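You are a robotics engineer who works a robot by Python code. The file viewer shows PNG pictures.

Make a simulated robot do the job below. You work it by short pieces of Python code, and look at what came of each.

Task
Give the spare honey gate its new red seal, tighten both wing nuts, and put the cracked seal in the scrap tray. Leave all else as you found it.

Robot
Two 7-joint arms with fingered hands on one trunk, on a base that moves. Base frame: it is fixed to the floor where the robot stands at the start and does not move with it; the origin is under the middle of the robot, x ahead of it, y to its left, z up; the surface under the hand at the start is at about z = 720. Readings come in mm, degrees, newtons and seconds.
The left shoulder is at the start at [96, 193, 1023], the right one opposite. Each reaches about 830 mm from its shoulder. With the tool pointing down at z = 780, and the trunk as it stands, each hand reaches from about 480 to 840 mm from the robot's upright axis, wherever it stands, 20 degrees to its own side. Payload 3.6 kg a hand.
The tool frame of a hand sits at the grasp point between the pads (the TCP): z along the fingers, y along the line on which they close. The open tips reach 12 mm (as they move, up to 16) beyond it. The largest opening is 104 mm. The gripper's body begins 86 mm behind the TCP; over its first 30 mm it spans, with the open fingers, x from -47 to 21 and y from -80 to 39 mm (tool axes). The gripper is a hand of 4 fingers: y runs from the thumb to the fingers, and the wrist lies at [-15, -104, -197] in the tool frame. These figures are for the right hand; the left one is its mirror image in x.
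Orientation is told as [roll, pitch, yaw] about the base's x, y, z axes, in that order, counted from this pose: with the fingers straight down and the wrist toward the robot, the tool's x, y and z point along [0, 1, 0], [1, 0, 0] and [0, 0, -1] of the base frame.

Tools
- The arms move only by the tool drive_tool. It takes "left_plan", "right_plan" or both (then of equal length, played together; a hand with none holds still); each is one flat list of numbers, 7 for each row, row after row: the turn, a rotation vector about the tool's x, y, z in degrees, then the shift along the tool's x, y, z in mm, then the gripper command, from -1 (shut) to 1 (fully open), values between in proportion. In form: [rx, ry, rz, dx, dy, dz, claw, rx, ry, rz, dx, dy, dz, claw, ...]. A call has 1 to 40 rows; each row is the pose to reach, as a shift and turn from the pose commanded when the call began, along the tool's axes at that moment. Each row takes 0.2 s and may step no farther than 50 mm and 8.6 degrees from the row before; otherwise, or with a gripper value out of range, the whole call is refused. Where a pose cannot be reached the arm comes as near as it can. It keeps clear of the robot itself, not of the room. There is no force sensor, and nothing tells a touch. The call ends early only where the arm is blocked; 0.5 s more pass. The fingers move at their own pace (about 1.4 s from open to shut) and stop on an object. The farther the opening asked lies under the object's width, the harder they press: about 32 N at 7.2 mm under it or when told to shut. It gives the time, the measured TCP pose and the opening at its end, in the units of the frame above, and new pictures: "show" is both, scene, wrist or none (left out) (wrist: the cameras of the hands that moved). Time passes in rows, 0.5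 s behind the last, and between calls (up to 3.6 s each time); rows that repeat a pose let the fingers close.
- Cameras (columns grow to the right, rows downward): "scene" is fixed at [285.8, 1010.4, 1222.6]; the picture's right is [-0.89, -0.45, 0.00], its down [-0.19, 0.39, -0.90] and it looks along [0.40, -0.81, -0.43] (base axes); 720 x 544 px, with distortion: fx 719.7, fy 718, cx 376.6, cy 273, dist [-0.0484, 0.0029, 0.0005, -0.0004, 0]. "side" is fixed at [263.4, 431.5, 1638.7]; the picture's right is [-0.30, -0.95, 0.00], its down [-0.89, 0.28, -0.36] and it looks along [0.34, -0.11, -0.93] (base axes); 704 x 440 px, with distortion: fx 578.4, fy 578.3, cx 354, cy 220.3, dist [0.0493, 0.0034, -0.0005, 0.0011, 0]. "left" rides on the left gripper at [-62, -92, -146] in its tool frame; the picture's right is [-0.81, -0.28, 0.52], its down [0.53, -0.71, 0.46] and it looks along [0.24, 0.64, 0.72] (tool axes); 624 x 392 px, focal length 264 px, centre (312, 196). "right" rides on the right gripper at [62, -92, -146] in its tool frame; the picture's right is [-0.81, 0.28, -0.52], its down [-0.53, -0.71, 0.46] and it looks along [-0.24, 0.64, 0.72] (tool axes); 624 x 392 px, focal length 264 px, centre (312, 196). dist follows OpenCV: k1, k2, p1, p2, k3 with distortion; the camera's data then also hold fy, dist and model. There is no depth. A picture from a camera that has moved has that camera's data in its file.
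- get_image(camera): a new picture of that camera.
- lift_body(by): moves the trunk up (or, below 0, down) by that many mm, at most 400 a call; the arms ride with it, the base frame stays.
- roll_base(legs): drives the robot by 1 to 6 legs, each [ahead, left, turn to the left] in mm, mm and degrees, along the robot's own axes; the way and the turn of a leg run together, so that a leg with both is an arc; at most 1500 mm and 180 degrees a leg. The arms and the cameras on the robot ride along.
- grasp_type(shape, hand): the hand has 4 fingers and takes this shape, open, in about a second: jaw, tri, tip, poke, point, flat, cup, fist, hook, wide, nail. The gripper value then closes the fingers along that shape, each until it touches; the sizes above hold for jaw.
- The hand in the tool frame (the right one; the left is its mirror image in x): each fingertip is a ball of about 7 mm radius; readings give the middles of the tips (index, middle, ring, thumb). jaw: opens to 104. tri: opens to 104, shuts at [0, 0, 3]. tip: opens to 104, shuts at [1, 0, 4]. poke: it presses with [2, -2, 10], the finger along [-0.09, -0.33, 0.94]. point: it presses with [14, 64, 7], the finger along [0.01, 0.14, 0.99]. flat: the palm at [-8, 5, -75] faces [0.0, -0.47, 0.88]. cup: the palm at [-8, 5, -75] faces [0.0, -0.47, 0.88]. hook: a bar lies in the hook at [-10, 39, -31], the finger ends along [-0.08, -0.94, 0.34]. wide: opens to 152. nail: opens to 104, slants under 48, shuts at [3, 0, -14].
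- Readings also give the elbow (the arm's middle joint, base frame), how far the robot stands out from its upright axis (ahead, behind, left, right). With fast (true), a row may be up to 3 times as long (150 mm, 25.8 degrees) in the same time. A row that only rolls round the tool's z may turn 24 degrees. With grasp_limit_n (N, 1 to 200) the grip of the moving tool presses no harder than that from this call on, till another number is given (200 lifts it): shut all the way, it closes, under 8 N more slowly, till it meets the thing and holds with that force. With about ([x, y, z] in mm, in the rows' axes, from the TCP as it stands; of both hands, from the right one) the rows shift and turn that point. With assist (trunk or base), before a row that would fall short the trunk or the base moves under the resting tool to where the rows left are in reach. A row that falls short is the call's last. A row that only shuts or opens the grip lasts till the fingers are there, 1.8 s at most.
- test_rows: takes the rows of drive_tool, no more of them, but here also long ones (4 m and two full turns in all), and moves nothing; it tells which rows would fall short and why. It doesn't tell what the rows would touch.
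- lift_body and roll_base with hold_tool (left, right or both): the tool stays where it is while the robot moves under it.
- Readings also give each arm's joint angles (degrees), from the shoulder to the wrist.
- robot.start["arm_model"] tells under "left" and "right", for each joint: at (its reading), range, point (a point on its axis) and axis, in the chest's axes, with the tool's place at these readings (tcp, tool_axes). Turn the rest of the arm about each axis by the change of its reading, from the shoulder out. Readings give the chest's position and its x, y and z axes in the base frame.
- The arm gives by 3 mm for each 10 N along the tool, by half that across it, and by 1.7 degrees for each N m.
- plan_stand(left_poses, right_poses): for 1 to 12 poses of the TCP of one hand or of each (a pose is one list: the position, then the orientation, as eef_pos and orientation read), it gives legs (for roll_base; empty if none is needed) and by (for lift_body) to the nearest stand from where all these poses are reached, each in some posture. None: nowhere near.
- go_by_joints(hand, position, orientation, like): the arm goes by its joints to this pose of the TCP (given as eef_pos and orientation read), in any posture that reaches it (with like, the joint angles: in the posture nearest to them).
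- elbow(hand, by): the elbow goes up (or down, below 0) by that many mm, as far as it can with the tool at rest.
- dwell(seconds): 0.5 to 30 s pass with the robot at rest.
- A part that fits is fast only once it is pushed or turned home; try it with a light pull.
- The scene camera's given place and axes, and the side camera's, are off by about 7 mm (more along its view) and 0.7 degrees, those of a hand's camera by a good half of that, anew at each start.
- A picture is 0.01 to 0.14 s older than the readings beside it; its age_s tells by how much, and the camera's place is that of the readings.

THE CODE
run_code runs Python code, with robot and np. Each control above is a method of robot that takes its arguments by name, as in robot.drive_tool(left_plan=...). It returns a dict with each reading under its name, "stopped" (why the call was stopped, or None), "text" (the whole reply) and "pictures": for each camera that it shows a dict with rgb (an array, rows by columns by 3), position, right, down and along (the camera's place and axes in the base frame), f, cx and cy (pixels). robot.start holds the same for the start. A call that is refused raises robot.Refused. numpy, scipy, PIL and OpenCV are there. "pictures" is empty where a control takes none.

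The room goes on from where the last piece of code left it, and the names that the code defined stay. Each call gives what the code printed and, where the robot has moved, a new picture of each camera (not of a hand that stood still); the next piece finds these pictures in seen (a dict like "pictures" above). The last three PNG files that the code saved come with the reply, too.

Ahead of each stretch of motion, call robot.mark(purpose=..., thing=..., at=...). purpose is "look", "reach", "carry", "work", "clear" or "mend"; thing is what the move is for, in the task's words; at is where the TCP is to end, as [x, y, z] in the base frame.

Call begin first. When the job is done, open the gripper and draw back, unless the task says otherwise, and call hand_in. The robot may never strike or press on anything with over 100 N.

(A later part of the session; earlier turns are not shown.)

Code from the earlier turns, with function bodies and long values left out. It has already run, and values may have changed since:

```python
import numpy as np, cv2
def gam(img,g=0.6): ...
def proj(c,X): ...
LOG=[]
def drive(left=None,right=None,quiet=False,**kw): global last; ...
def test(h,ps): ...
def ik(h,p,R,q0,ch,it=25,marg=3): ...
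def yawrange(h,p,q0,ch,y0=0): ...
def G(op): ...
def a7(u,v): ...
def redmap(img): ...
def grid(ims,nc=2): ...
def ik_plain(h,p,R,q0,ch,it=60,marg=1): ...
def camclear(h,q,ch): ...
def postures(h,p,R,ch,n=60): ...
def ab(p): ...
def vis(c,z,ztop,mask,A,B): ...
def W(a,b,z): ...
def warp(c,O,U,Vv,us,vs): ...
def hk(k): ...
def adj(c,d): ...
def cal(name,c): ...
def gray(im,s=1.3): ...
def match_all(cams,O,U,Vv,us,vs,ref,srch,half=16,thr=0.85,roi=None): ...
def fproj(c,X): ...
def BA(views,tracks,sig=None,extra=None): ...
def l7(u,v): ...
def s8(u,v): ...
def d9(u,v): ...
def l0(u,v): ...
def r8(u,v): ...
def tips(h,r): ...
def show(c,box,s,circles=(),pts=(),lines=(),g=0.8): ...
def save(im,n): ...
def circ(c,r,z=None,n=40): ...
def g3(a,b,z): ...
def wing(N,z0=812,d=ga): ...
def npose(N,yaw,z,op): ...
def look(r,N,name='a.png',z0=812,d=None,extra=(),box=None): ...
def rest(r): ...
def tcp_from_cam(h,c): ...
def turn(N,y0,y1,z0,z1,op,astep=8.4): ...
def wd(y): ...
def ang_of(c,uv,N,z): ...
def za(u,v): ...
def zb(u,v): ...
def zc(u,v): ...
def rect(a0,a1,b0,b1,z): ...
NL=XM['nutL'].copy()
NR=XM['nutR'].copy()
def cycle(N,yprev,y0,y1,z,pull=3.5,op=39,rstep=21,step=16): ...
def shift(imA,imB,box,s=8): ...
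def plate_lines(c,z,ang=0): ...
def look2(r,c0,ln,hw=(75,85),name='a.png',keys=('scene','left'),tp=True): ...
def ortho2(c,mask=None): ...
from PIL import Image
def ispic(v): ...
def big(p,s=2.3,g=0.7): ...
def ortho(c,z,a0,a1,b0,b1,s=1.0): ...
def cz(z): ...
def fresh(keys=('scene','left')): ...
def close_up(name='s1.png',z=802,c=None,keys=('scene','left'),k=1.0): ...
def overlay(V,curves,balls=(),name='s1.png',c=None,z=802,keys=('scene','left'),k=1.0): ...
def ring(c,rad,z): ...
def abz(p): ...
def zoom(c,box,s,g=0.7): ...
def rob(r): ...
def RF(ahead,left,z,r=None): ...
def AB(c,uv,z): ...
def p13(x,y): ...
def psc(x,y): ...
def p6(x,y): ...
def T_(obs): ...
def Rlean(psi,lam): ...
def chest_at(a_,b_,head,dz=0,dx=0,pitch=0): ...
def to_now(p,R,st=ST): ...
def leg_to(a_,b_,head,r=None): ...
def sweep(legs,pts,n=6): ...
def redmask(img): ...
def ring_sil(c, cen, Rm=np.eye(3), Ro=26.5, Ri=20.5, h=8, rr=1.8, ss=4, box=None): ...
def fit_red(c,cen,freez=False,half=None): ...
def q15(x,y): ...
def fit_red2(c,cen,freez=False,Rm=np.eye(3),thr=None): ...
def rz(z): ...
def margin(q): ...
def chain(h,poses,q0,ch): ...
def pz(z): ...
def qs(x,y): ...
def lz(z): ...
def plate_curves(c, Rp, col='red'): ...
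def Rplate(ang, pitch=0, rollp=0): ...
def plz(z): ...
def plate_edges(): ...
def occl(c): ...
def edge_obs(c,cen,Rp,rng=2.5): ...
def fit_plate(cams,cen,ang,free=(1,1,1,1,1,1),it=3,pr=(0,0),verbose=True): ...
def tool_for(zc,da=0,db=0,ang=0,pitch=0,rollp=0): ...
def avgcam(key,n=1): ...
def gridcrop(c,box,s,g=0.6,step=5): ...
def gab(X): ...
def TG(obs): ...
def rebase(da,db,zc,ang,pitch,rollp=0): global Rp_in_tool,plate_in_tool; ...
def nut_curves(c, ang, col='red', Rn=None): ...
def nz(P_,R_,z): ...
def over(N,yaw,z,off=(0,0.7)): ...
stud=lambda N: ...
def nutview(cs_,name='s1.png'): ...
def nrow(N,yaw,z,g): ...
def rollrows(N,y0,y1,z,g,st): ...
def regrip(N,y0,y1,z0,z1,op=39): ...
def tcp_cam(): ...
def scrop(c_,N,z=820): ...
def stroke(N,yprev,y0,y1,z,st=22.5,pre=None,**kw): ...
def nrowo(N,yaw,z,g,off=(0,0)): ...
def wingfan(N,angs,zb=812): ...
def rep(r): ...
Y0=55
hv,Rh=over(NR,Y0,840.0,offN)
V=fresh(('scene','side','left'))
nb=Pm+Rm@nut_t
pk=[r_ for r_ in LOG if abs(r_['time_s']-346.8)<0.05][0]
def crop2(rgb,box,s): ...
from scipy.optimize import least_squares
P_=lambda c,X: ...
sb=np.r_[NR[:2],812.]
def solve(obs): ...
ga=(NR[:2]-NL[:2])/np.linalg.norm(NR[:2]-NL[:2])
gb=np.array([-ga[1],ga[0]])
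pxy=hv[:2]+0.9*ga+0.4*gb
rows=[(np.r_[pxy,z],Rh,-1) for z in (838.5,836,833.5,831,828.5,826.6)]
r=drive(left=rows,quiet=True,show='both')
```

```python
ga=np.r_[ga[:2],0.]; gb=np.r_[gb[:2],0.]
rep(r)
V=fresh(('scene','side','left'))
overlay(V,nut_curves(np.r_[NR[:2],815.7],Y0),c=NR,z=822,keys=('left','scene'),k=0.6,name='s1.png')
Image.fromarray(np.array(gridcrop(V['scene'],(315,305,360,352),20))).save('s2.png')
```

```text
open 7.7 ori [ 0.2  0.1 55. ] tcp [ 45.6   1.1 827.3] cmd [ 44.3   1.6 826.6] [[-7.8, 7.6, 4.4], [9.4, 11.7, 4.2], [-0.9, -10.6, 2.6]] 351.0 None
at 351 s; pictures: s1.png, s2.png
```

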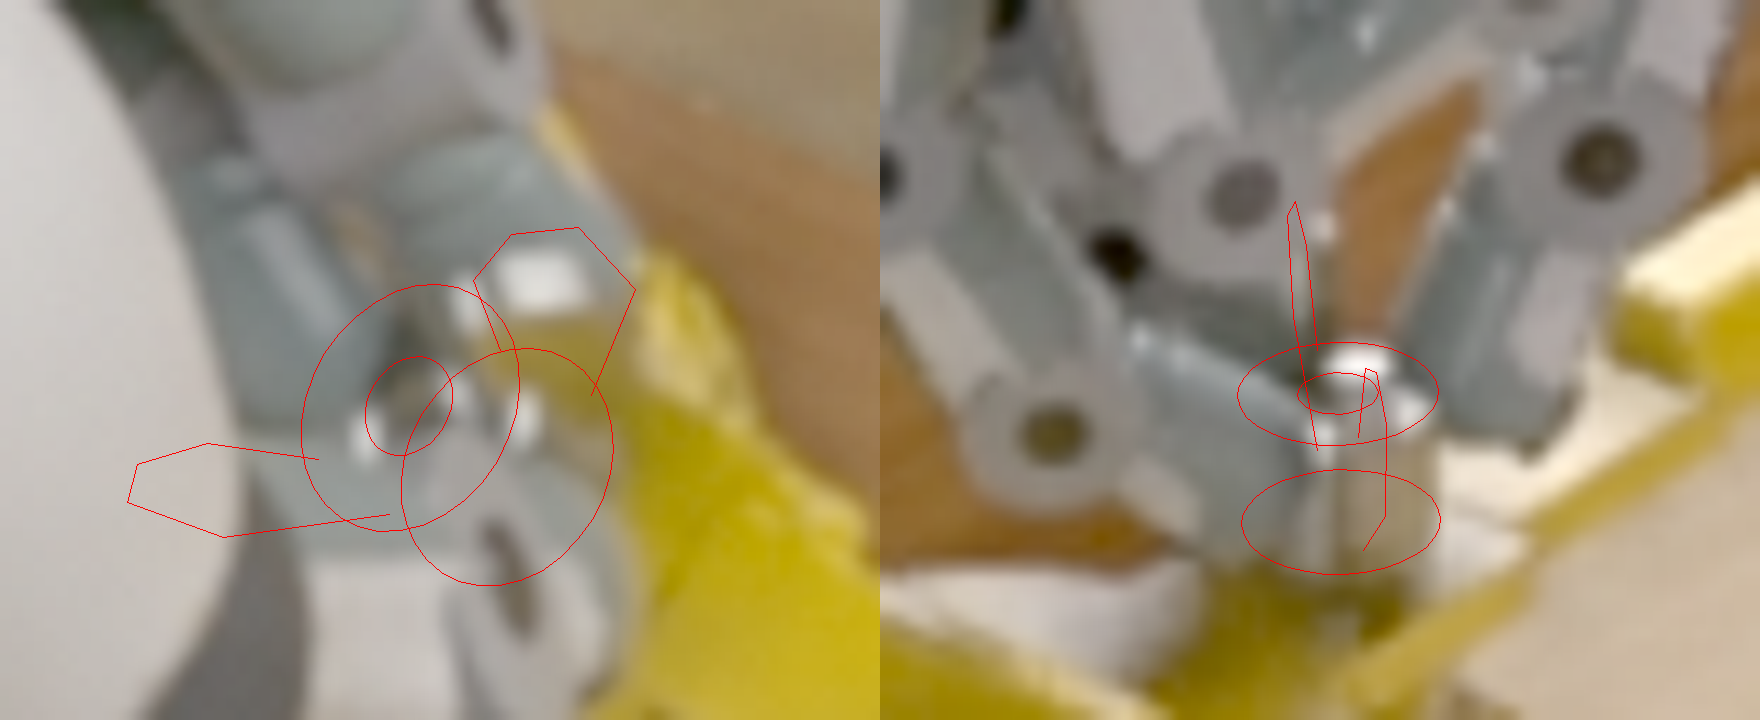

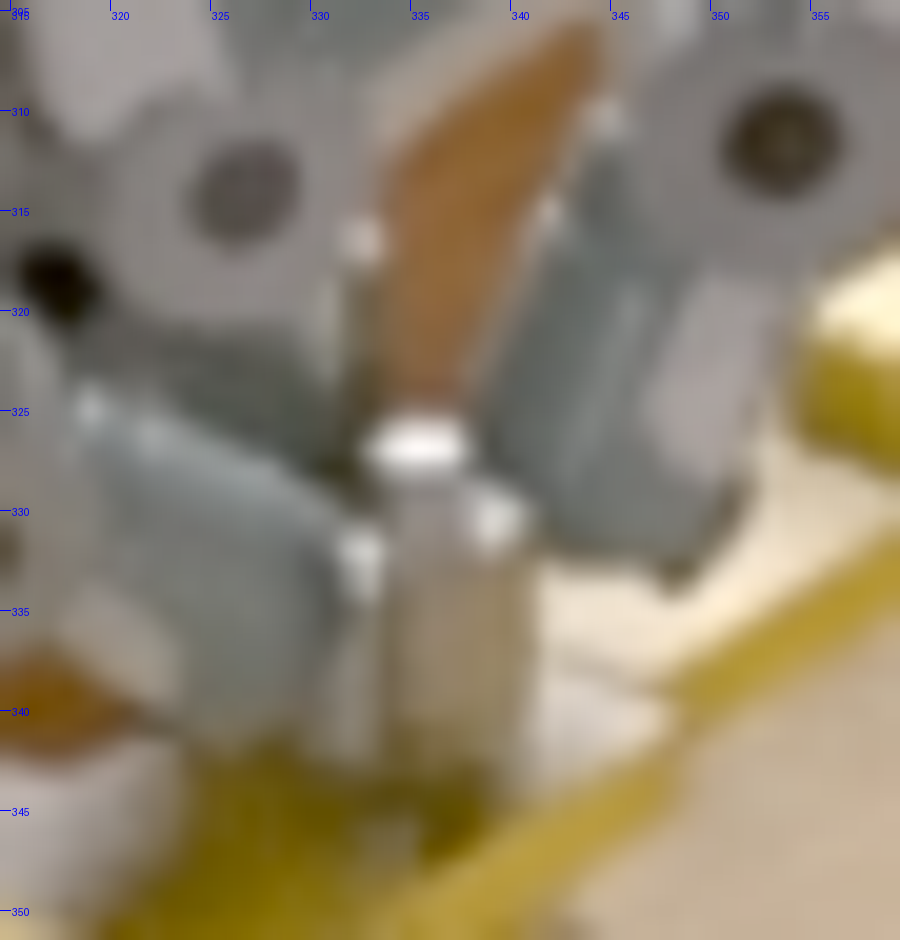

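```python
robot.mark(purpose='work',thing='right wing nut',at=[NR[0],NR[1],825.4])
rr=rollrows(NR,55,-113,825.4,-1,19)
rows=[(np.r_[0.5*(pxy+NR[:2]),825.8],Rh,-1),nrow(NR,55,825.4,-1)][1:]+rr
r=drive(left=rows,quiet=True,show='both',grasp_limit_n=14)
rep(r); rA=r
r=drive(left=[nrow(NR,-113,829.4,-1)],quiet=True,show='both')
rep(r)
V=fresh(('scene','side','left'))
VA={k:cal(k,rA['pictures'][k]) for k in ('scene','left')}
overlay(VA,nut_curves(np.r_[NR[:2],815.2],-113),c=NR,z=822,keys=('left','scene'),k=0.6,name='s1.png')
overlay(V,nut_curves(np.r_[NR[:2],815.2],-113),c=NR,z=822,keys=('left','scene'),k=0.6,name='s2.png')
```

```text
open 6.6 ori [   0.2   -0.3 -112.5] tcp [ 42.   -1.3 827.3] cmd [ 44.   -0.  825.4] [[-9.4, 6.9, 3.9], [8.9, 10.6, 2.8], [-1.3, -12.4, 2.7]] 353.8 None
open 6.8 ori [  -0.1   -0.1 -113. ] tcp [ 42.1  -1.5 828.9] cmd [ 44.   -0.  829.4] [[-9.4, 6.9, 3.9], [8.9, 10.6, 2.8], [-1.3, -11.6, 3.6]] 354.3 None
at 354 s; pictures: scene, left, side, s1.png, s2.png
```

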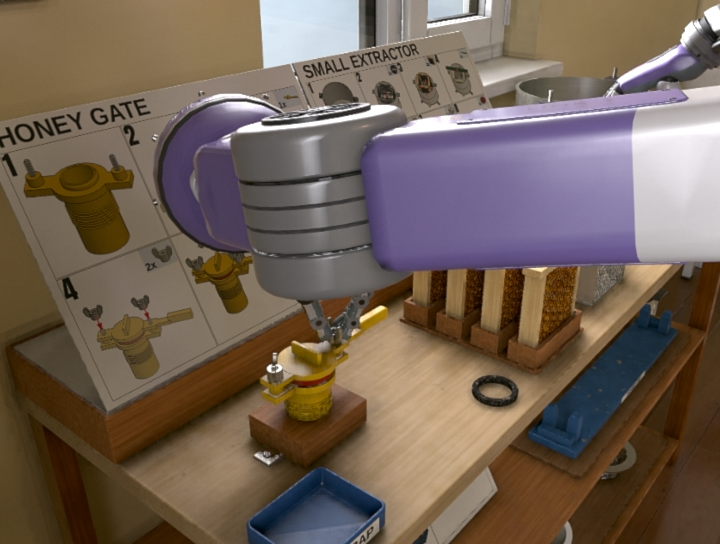

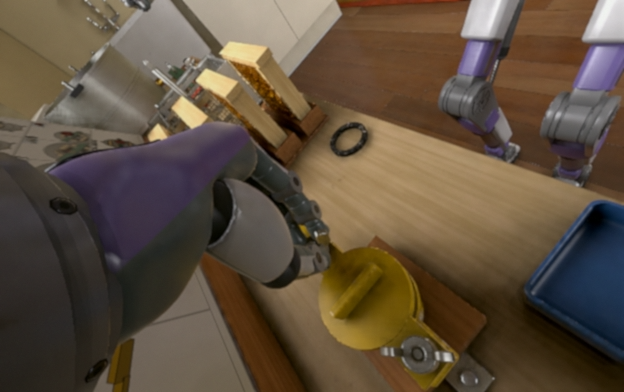

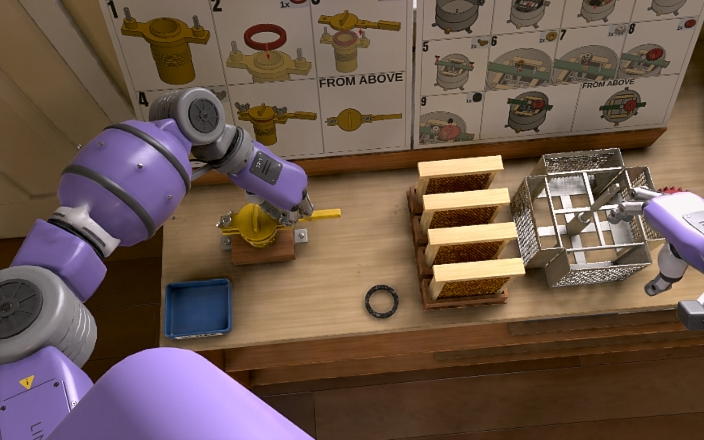

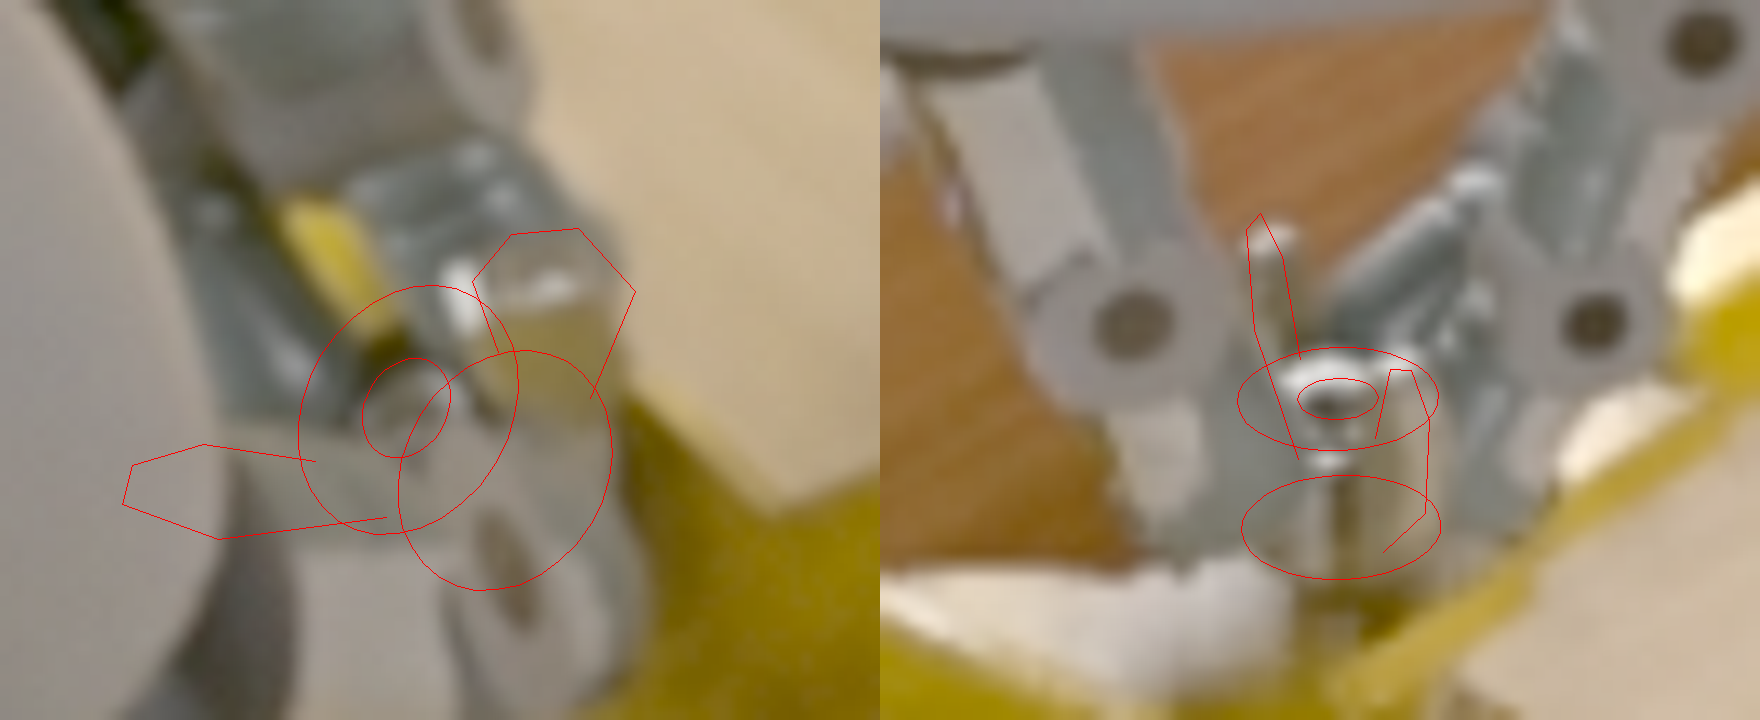

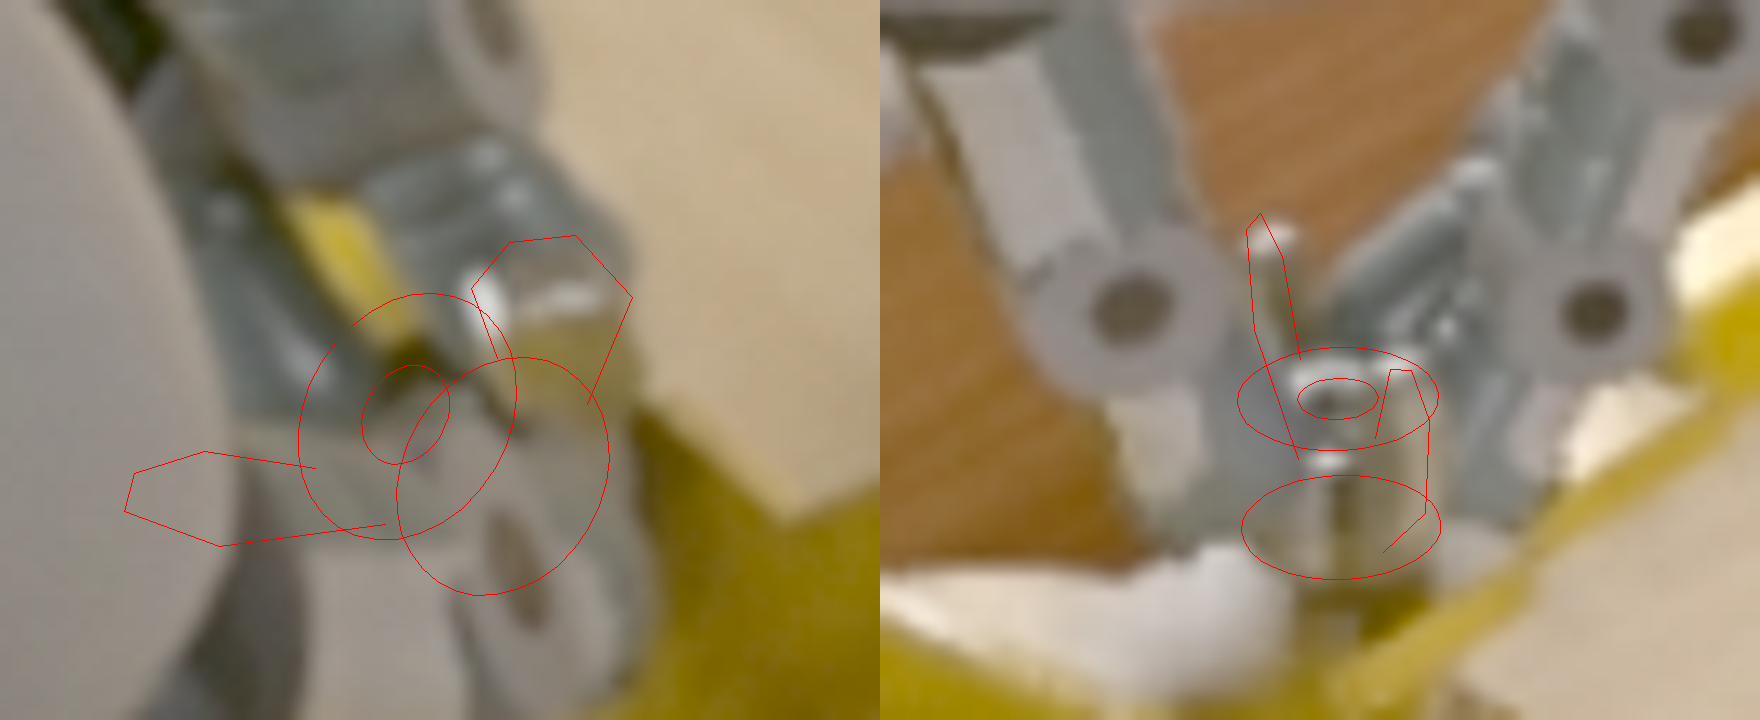

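```python
robot.mark(purpose='work',thing='right wing nut',at=[NR[0],NR[1],824.8])
ims=[]
pre=[nrow(NR,-113,826.0,-1)]
for z in (825.9,825.3,824.8):
    r=stroke(NR,-113,67,-113,z,pre=pre,grasp_limit_n=14); pre=None
    ims.append(np.array(gridcrop(cal('scene',r['pictures']['scene']),(315,308,355,350),14)))
    g=gab(r['left_eef_pos'])
    if r['stopped'] or not(3<r['left_opening']<14.5) or abs(g[0]-44)>3.5 or abs(g[1])>3.5: print('check'); break
Image.fromarray(np.hstack(ims)).save('s1.png')
```

```text
z 825.9 open 4.9 yaw -112.6 [ 41.9   0.2 826.6] [[-8.7, 9.5, 4.0], [8.8, 8.0, 3.2], [24.9, -4.5, -66.2], [0.4, -12.6, 3.4]] 362.2 None
z 825.3 open 6.3 yaw -112.7 [ 41.9   0.1 826.8] [[-7.6, 10.2, 3.6], [8.8, 8.0, 3.2], [25.0, -4.8, -64.5], [-0.7, -12.7, 3.2]] 369.9 None
z 824.8 open 8.3 yaw -112.8 [ 43.2   2.  825.4] [[-7.9, 10.7, 3.3], [9.1, 7.6, 2.9], [25.0, -4.8, -64.5], [-0.7, -12.7, 3.2]] 377.1 None
at 377 s; pictures: scene, side, s1.png
```

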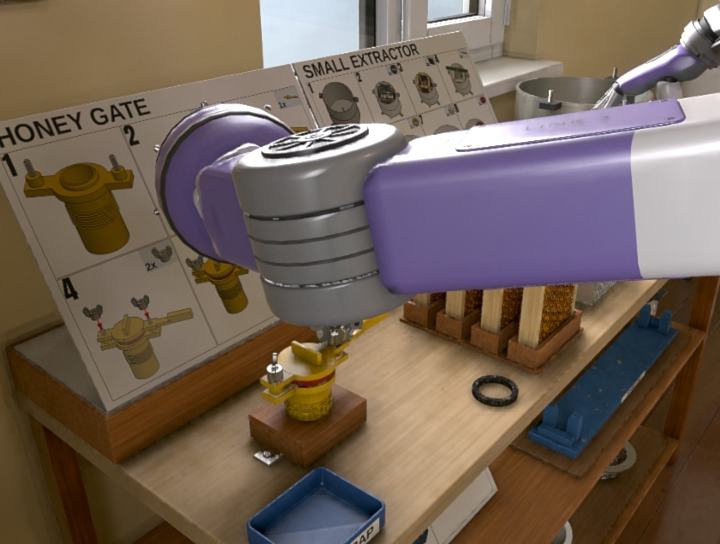

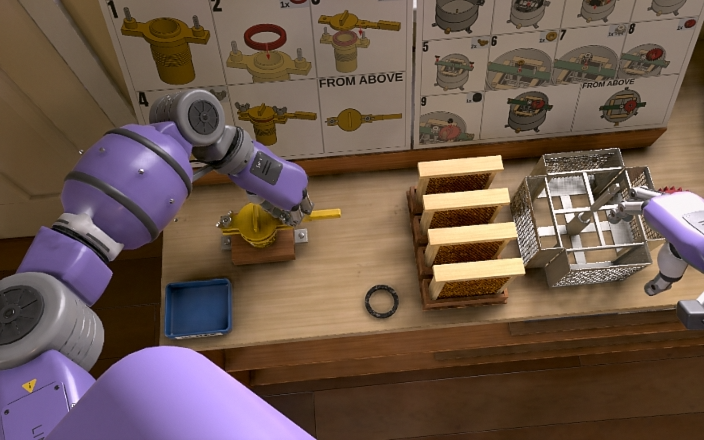

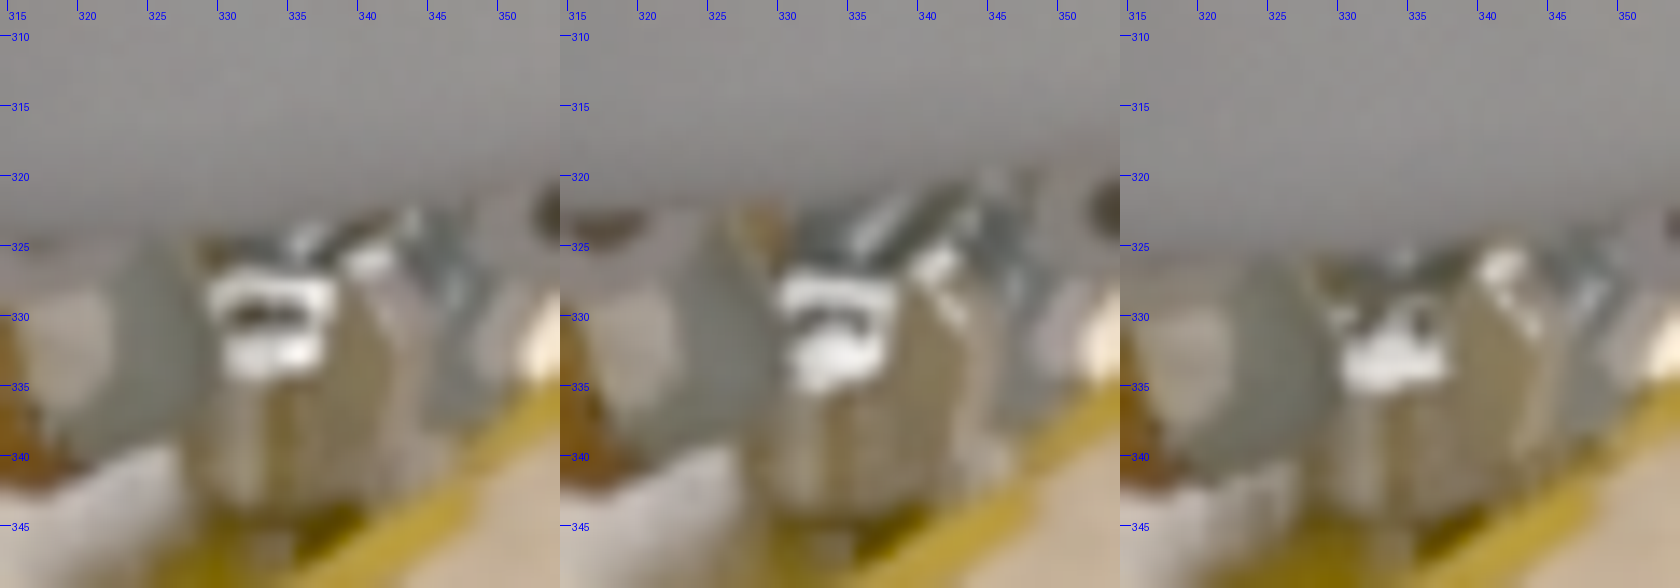

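```python
ims=[]
for z in (824.2,823.7):
    r=stroke(NR,-113,67,-113,z,grasp_limit_n=14)
    ims.append(np.array(gridcrop(cal('scene',r['pictures']['scene']),(315,308,355,350),14)))
    g=gab(r['left_eef_pos'])
    if r['stopped'] or not(3<r['left_opening']<14.5) or abs(g[0]-44)>3.5 or abs(g[1])>3.5: print('check'); break
Image.fromarray(np.hstack(ims)).save('s1.png')
V=fresh(('scene','side','left'))
overlay(V,wingfan(NR,(-80,-95,-110),812.3),c=NR,z=818,keys=('left','scene'),k=0.5,name='s2.png')
```

```text
z 824.2 open 8.7 yaw -113.0 [ 45.3  -0.1 825.1] [[-8.1, 8.0, 4.3], [8.4, 6.2, 3.2], [25.0, -4.8, -64.5], [1.1, -14.1, 2.3]] 384.9 None
z 823.7 open 6.5 yaw -113.1 [ 45.6   0.  826.4] [[-9.0, 6.9, 4.6], [9.2, 4.3, 3.9], [25.0, -3.6, -66.5], [0.2, -12.9, 2.5]] 392.7 None
at 393 s; pictures: scene, side, s1.png, s2.png
```

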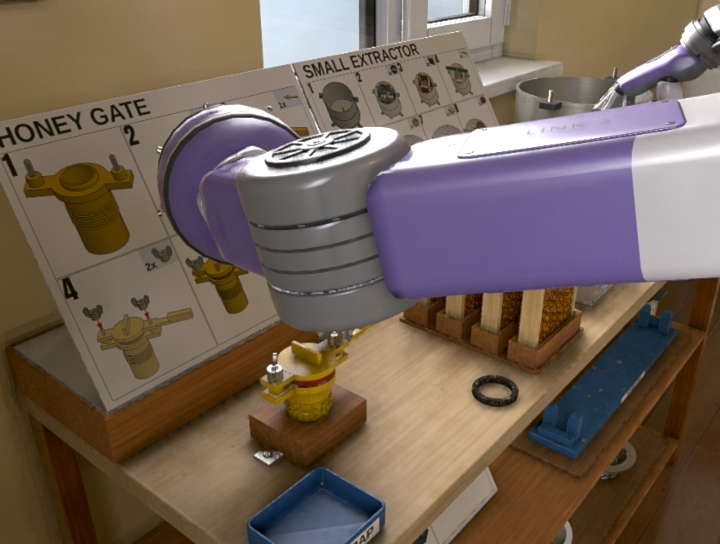

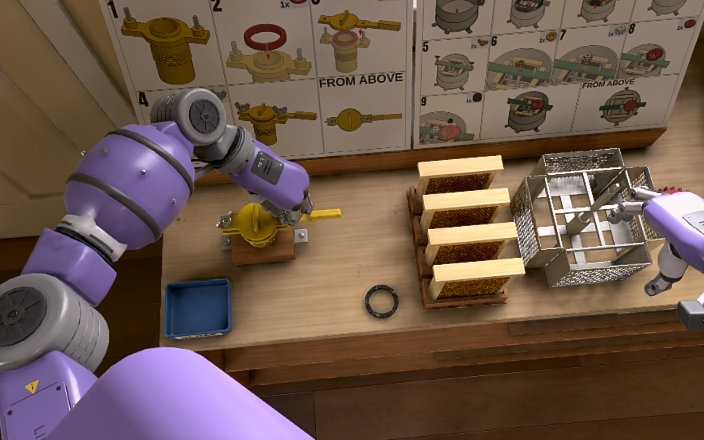

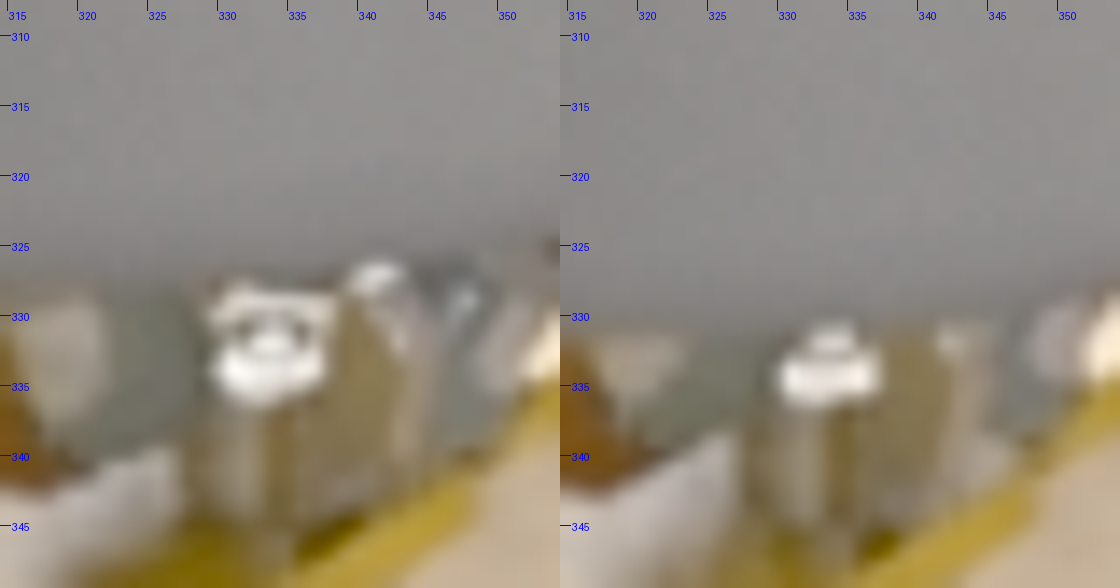

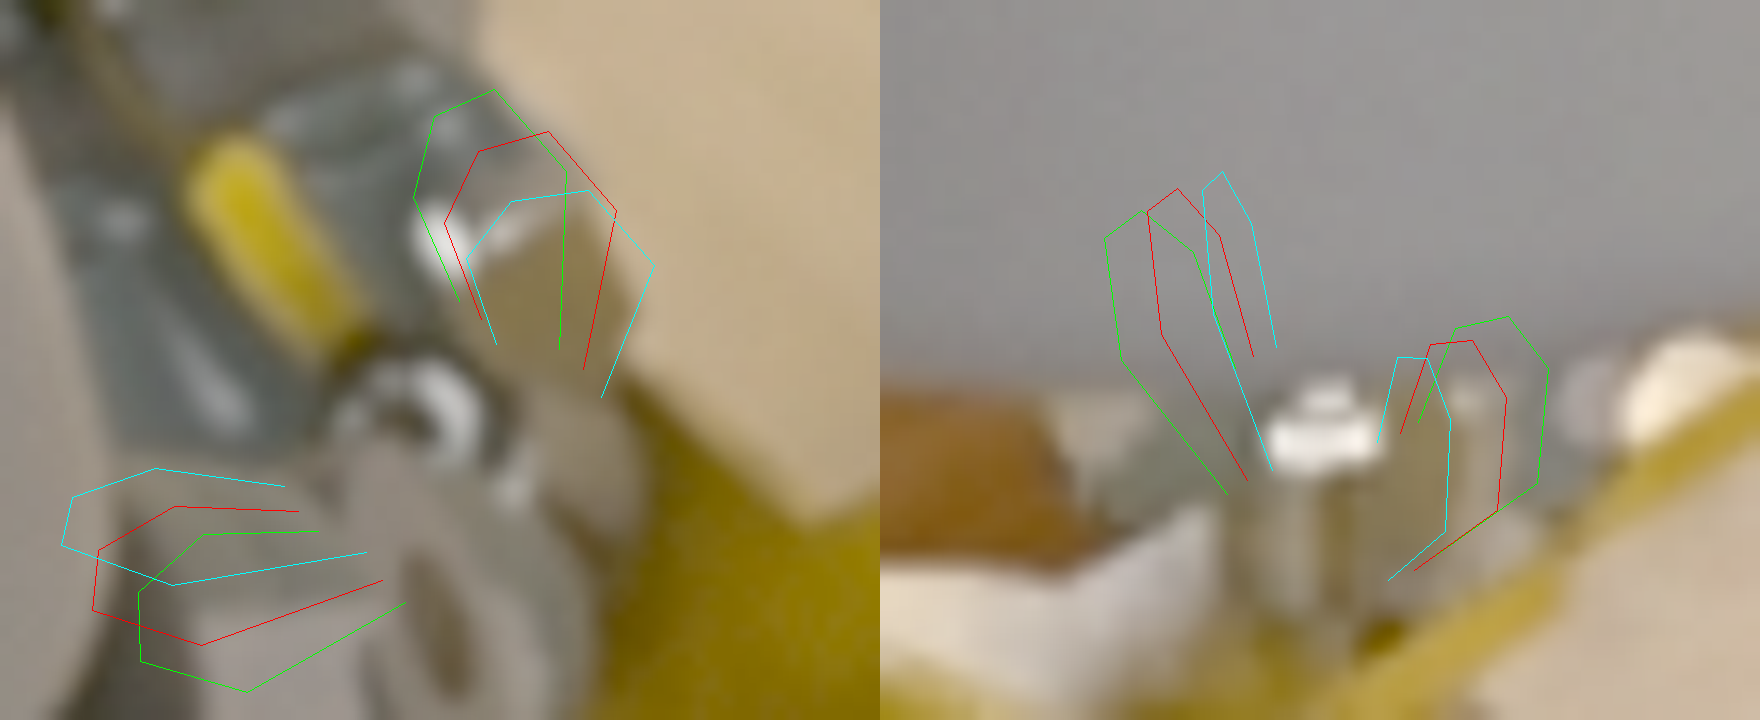

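```python
print(r["left joints allow a turn about the tool's z of"])
rows=[nrow(NR,-113,823.5,G(39))]+rollrows(NR,-113,67,823.2,G(39),23.5)
rows[-1]=(rows[-1][0],rows[-1][1],G(33))
print(test('left',rows))
r=drive(left=rows,quiet=True,show='both')
rep(r); print(r["left joints allow a turn about the tool's z of"])
V=fresh(('scene','side','left'))
overlay(V,wingfan(NR,(90,75,60),812.3)+nut_curves(np.r_[NR[:2],812.3],0)[:3],c=NR,z=818,keys=('left','scene'),k=0.5,name='s2.png')
for ye in (-125,-135,-145): print(ye,test('left',rollrows(NR,67,ye,823.2,-1,15)))
```

```text
[80.0, -240.0]
left hand would fall short: row 10 (row 10: joint 6, 7 at its end (1 is at the shoulder); short by 2.0 mm and 91.0 degrees; another posture of the arm reaches the last pose; with assist the robot looks for a place from which the rows are in reach)
open 31.4 ori [-0.3  0.1 67. ] tcp [ 43.7  -1.  824.7] cmd [ 44.   -0.  823.2] [[-9.0, 21.7, 4.0], [8.3, 22.7, 3.1], [0.0, -20.7, 2.0]] 396.6 None
[260.0, -60.0]
-125 left hand would fall short: row 13, 14 (row 13: joint 6, 7 at its end (1 is at the shoulder); short by 2.0 mm and 109.0 degrees; another posture of the arm reaches the last pose; with assist the robot looks for a place from which the rows are in reach)
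-135 left hand would fall short: row 13, 14, 15 (row 13: joint 6, 7 at its end (1 is at the shoulder); short by 1.0 mm and 115.0 degrees; another posture of the arm reaches the last pose; with assist the robot looks for a place from which the rows are in reach)
-145 left hand would fall short: row 14, 15, 16 (row 14: joint 6, 7 at its end (1 is at the shoulder); short by 1.0 mm and 104.0 degrees; another posture of the arm reaches the last pose; with assist the robot looks for a place from which the rows are in reach)
at 397 s; pictures: scene, left, side, s2.png
```

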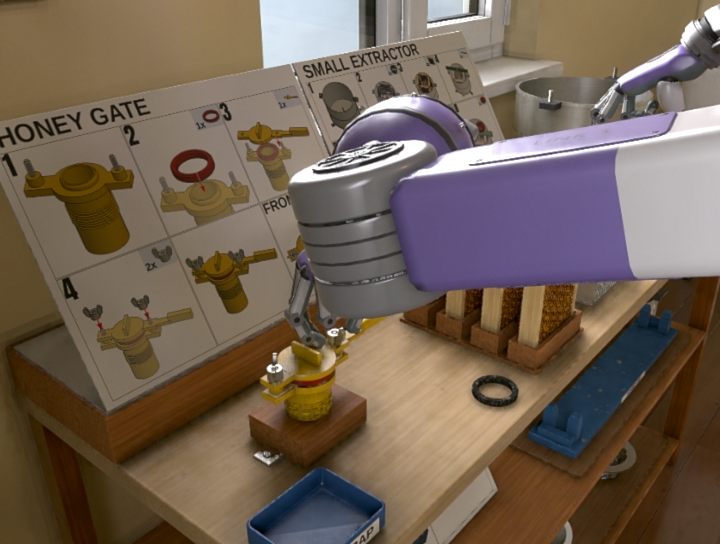

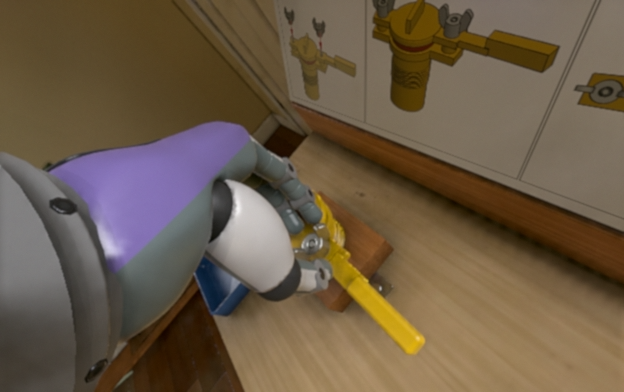

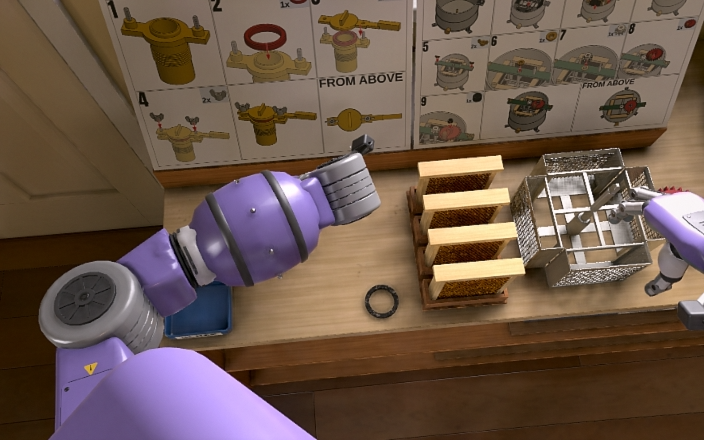

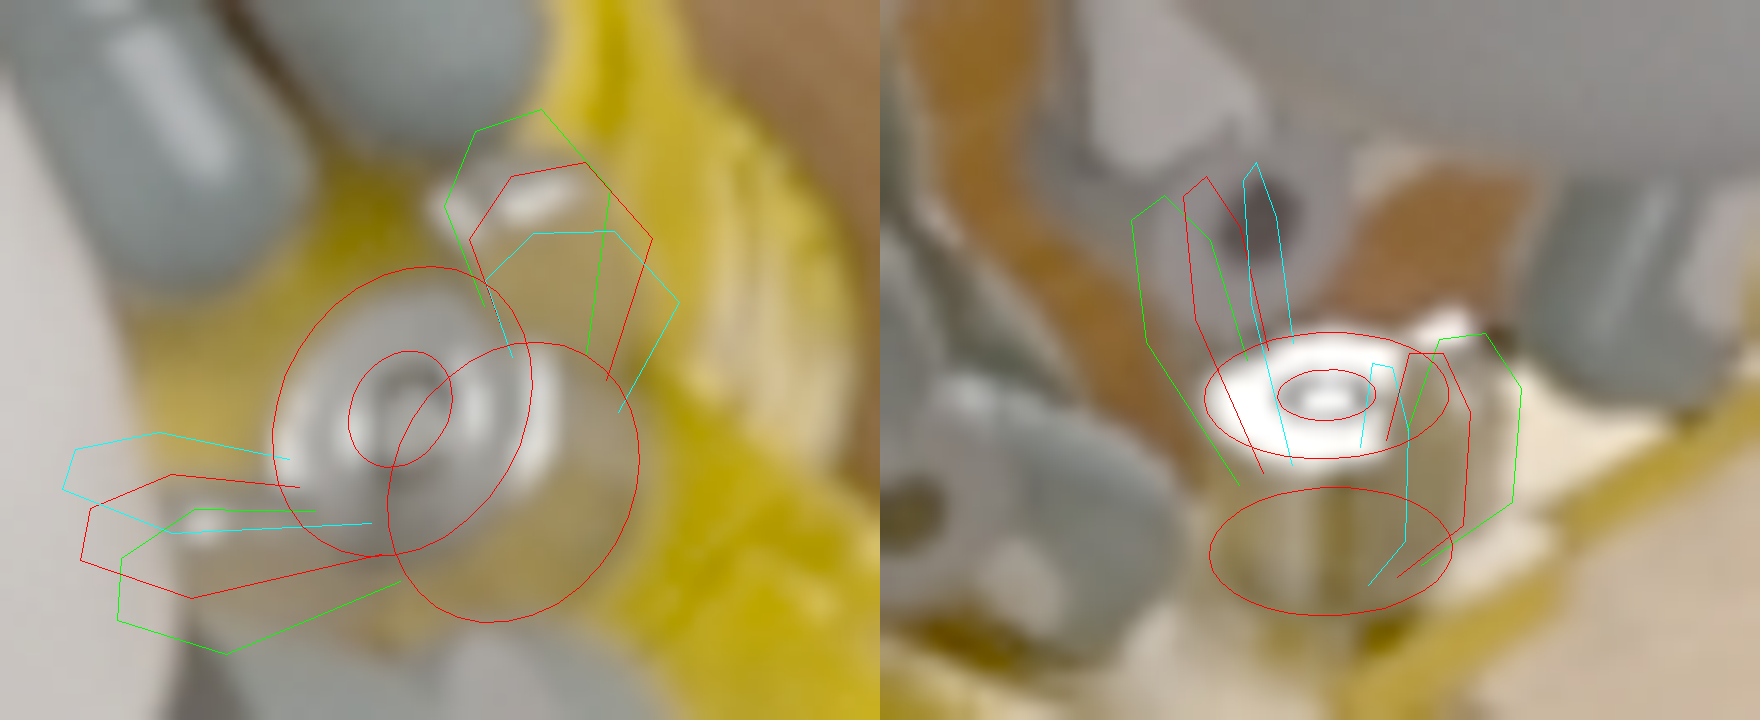

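```python
robot.mark(purpose='work',thing='right wing nut',at=[NR[0],NR[1],823.2])
ZF=821.8
rr=rollrows(NR,67,-28,ZF,-1,17)
rows=[nrow(NR,67,ZF,G(23)),nrow(NR,67,ZF,-1)]+rr
r=drive(left=rows,quiet=True,show='both',grasp_limit_n=18)
rep(r)
V=fresh(('scene','side','left'))
overlay(V,wingfan(NR,(10,-5,-20))+nut_curves(np.r_[NR[:2],812],0)[:3],c=NR,z=818,keys=('left','side'),k=0.5,name='s2.png')
```

```text
open 7.4 ori [ -0.1  -0.2 -28.1] tcp [ 43.5  -0.2 822.9] cmd [ 44.   -0.  821.8] [[-8.7, 9.9, 4.8], [9.3, 6.6, 2.5], [-2.2, -11.7, 1.1]] 399.8 None
at 400 s; pictures: scene, left, side, s2.png
```

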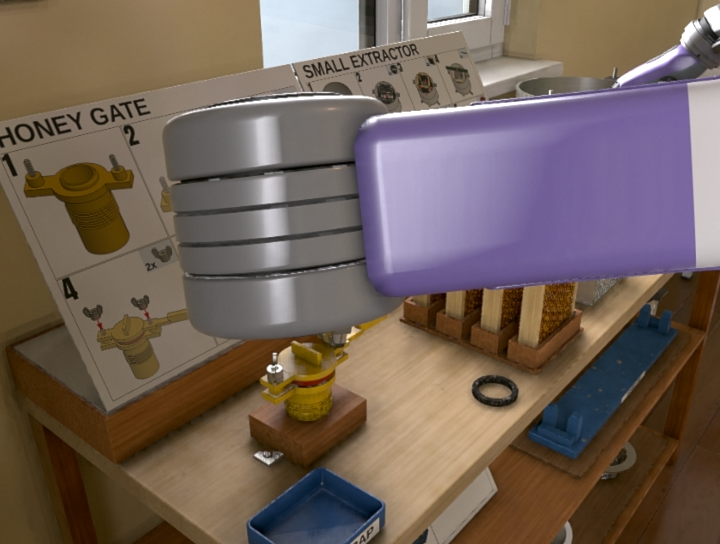

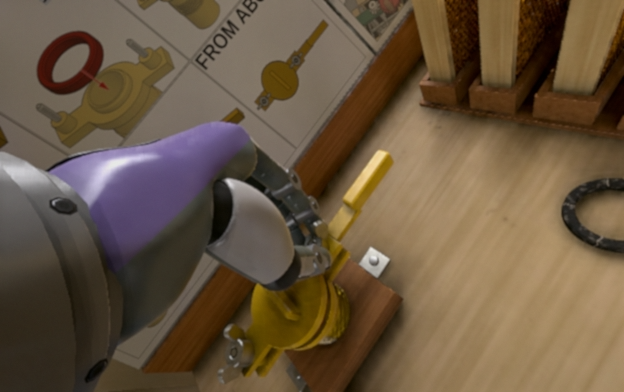

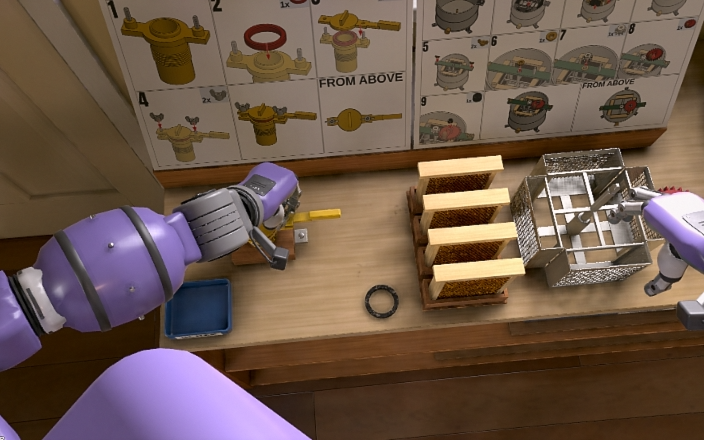

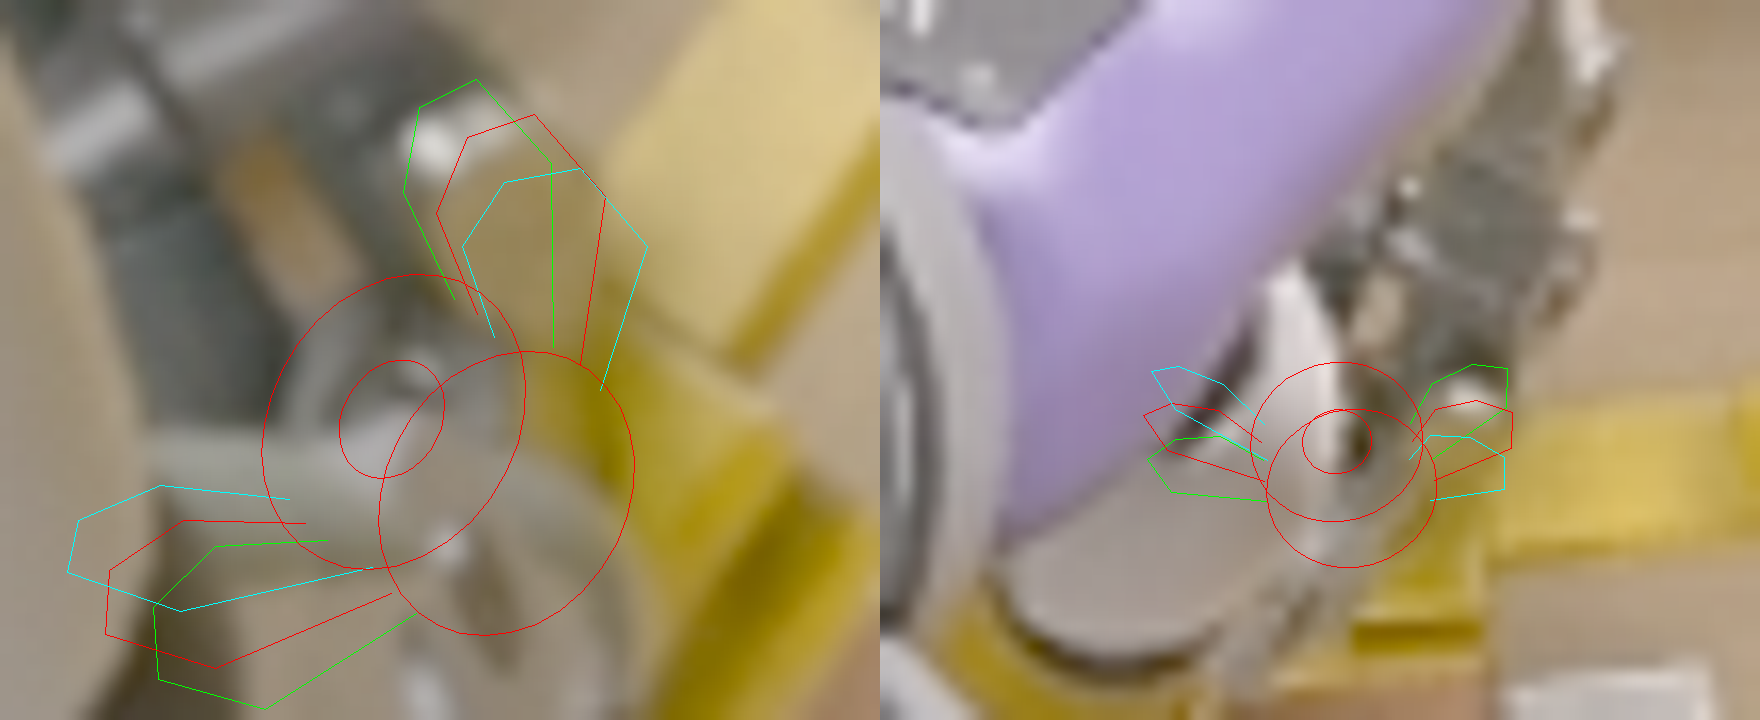

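```python
rows=[nrowo(NR,y,ZF,-1,(o,0)) for y,o in ((-34,0.4),(-42,1.0),(-50,1.7),(-58,2.4),(-66,3.0),(-74,3.6),(-80,4.0))]
r=drive(left=rows,quiet=True,show='both')
rep(r)
V=fresh(('scene','side','left'))
overlay(V,wingfan(NR,(-15,-30,-45))+nut_curves(np.r_[NR[:2],812],0)[:3],c=NR,z=818,keys=('left','side'),k=0.5,name='s2.png')
```

```text
open 6.1 ori [  0.4  -0.4 -79.6] tcp [ 43.1   4.8 823.5] cmd [ 43.3   3.9 821.8] [[-7.9, 12.5, 5.6], [8.7, 5.2, 1.8], [-1.8, -11.5, 2.9]] 401.9 None
at 402 s; pictures: scene, left, side, s2.png
```

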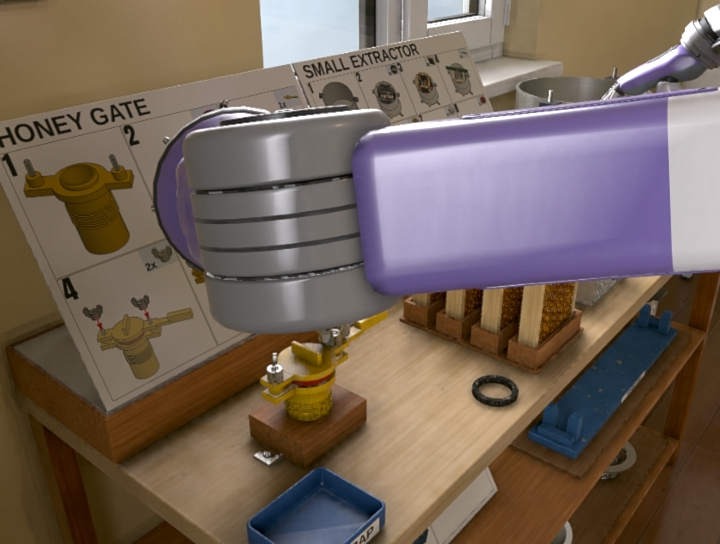

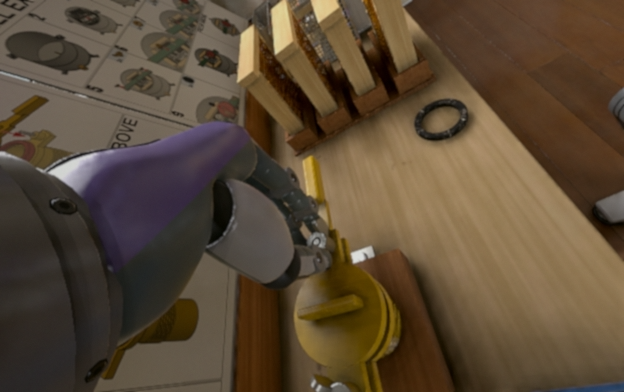

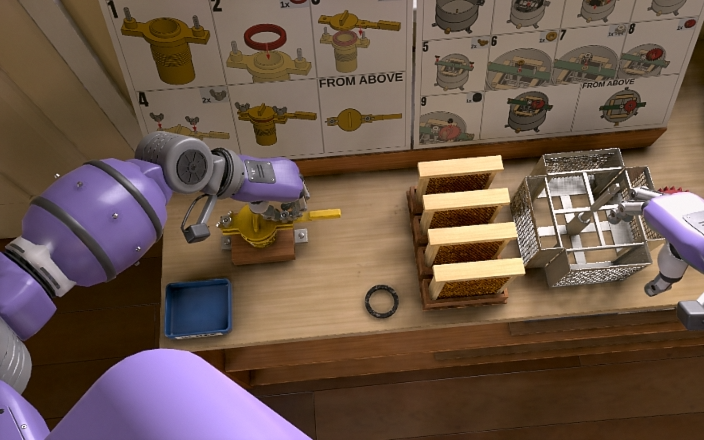

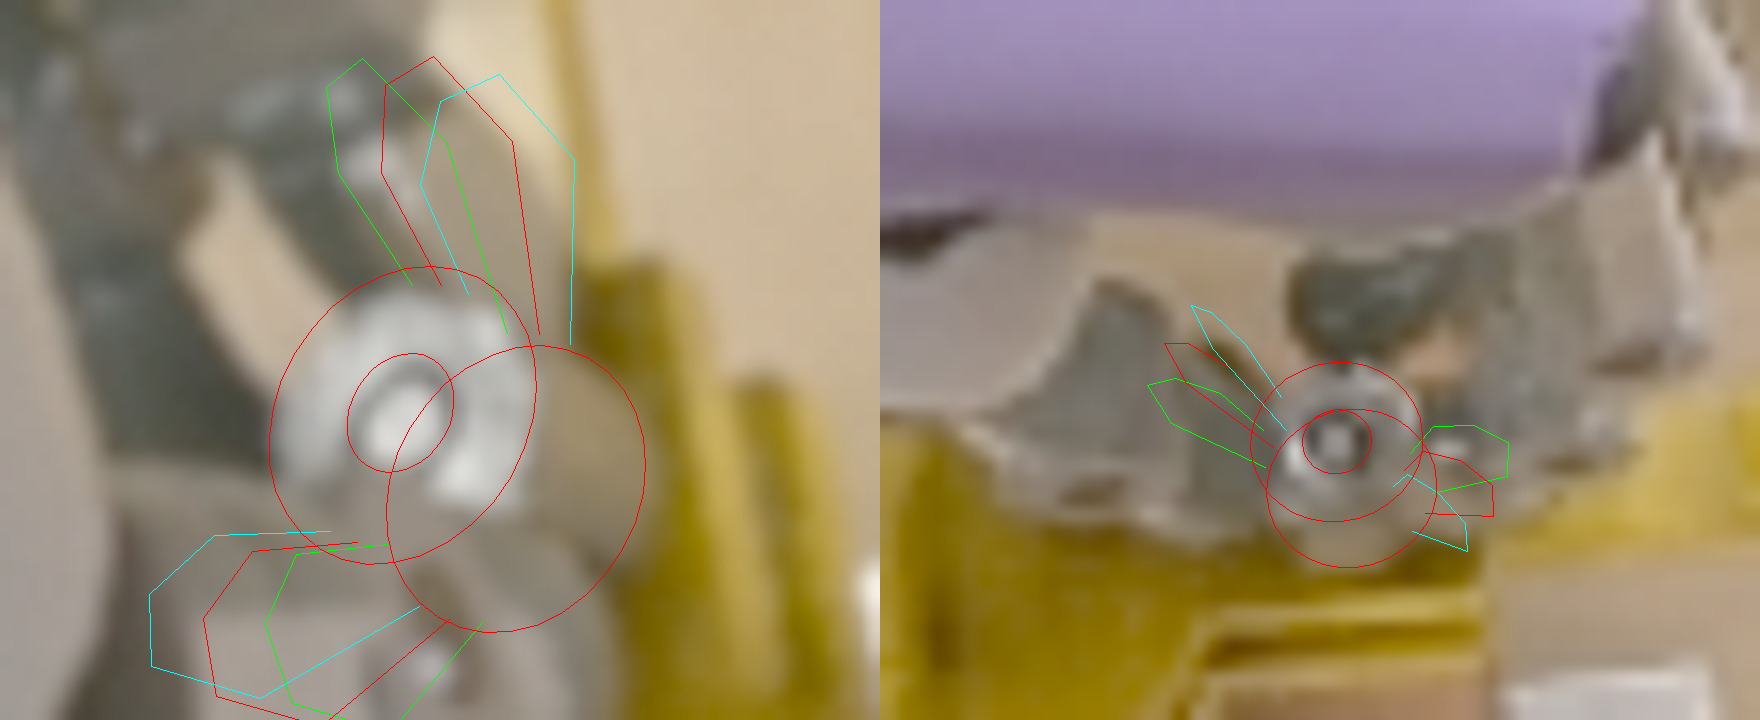

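```python
rows=[nrowo(NR,y,ZF-0.2,-1,(o,0)) for y,o in ((-86,4.2),(-94,4.4),(-102,4.5),(-110,4.5),(-116,4.5))]
print(test('left',rows))
r=drive(left=rows,quiet=True,show='both')
rep(r); print(r["left joints allow a turn about the tool's z of"])
V=fresh(('scene','side','left'))
overlay(V,wingfan(NR,(-40,-55,-70))+nut_curves(np.r_[NR[:2],812],0)[:3],c=NR,z=818,keys=('left','scene'),k=0.5,name='s2.png')
```

```text
every row is in reach
open 6.8 ori [   0.7   -0.3 -114.9] tcp [ 47.8   6.9 823.6] cmd [ 46.    4.  821.6] [[-7.9, 14.0, 4.8], [9.8, -0.8, -0.9], [-6.1, -12.2, 3.3]] 403.4 None
[40.0, -60.0]
at 403 s; pictures: scene, left, side, s2.png
```

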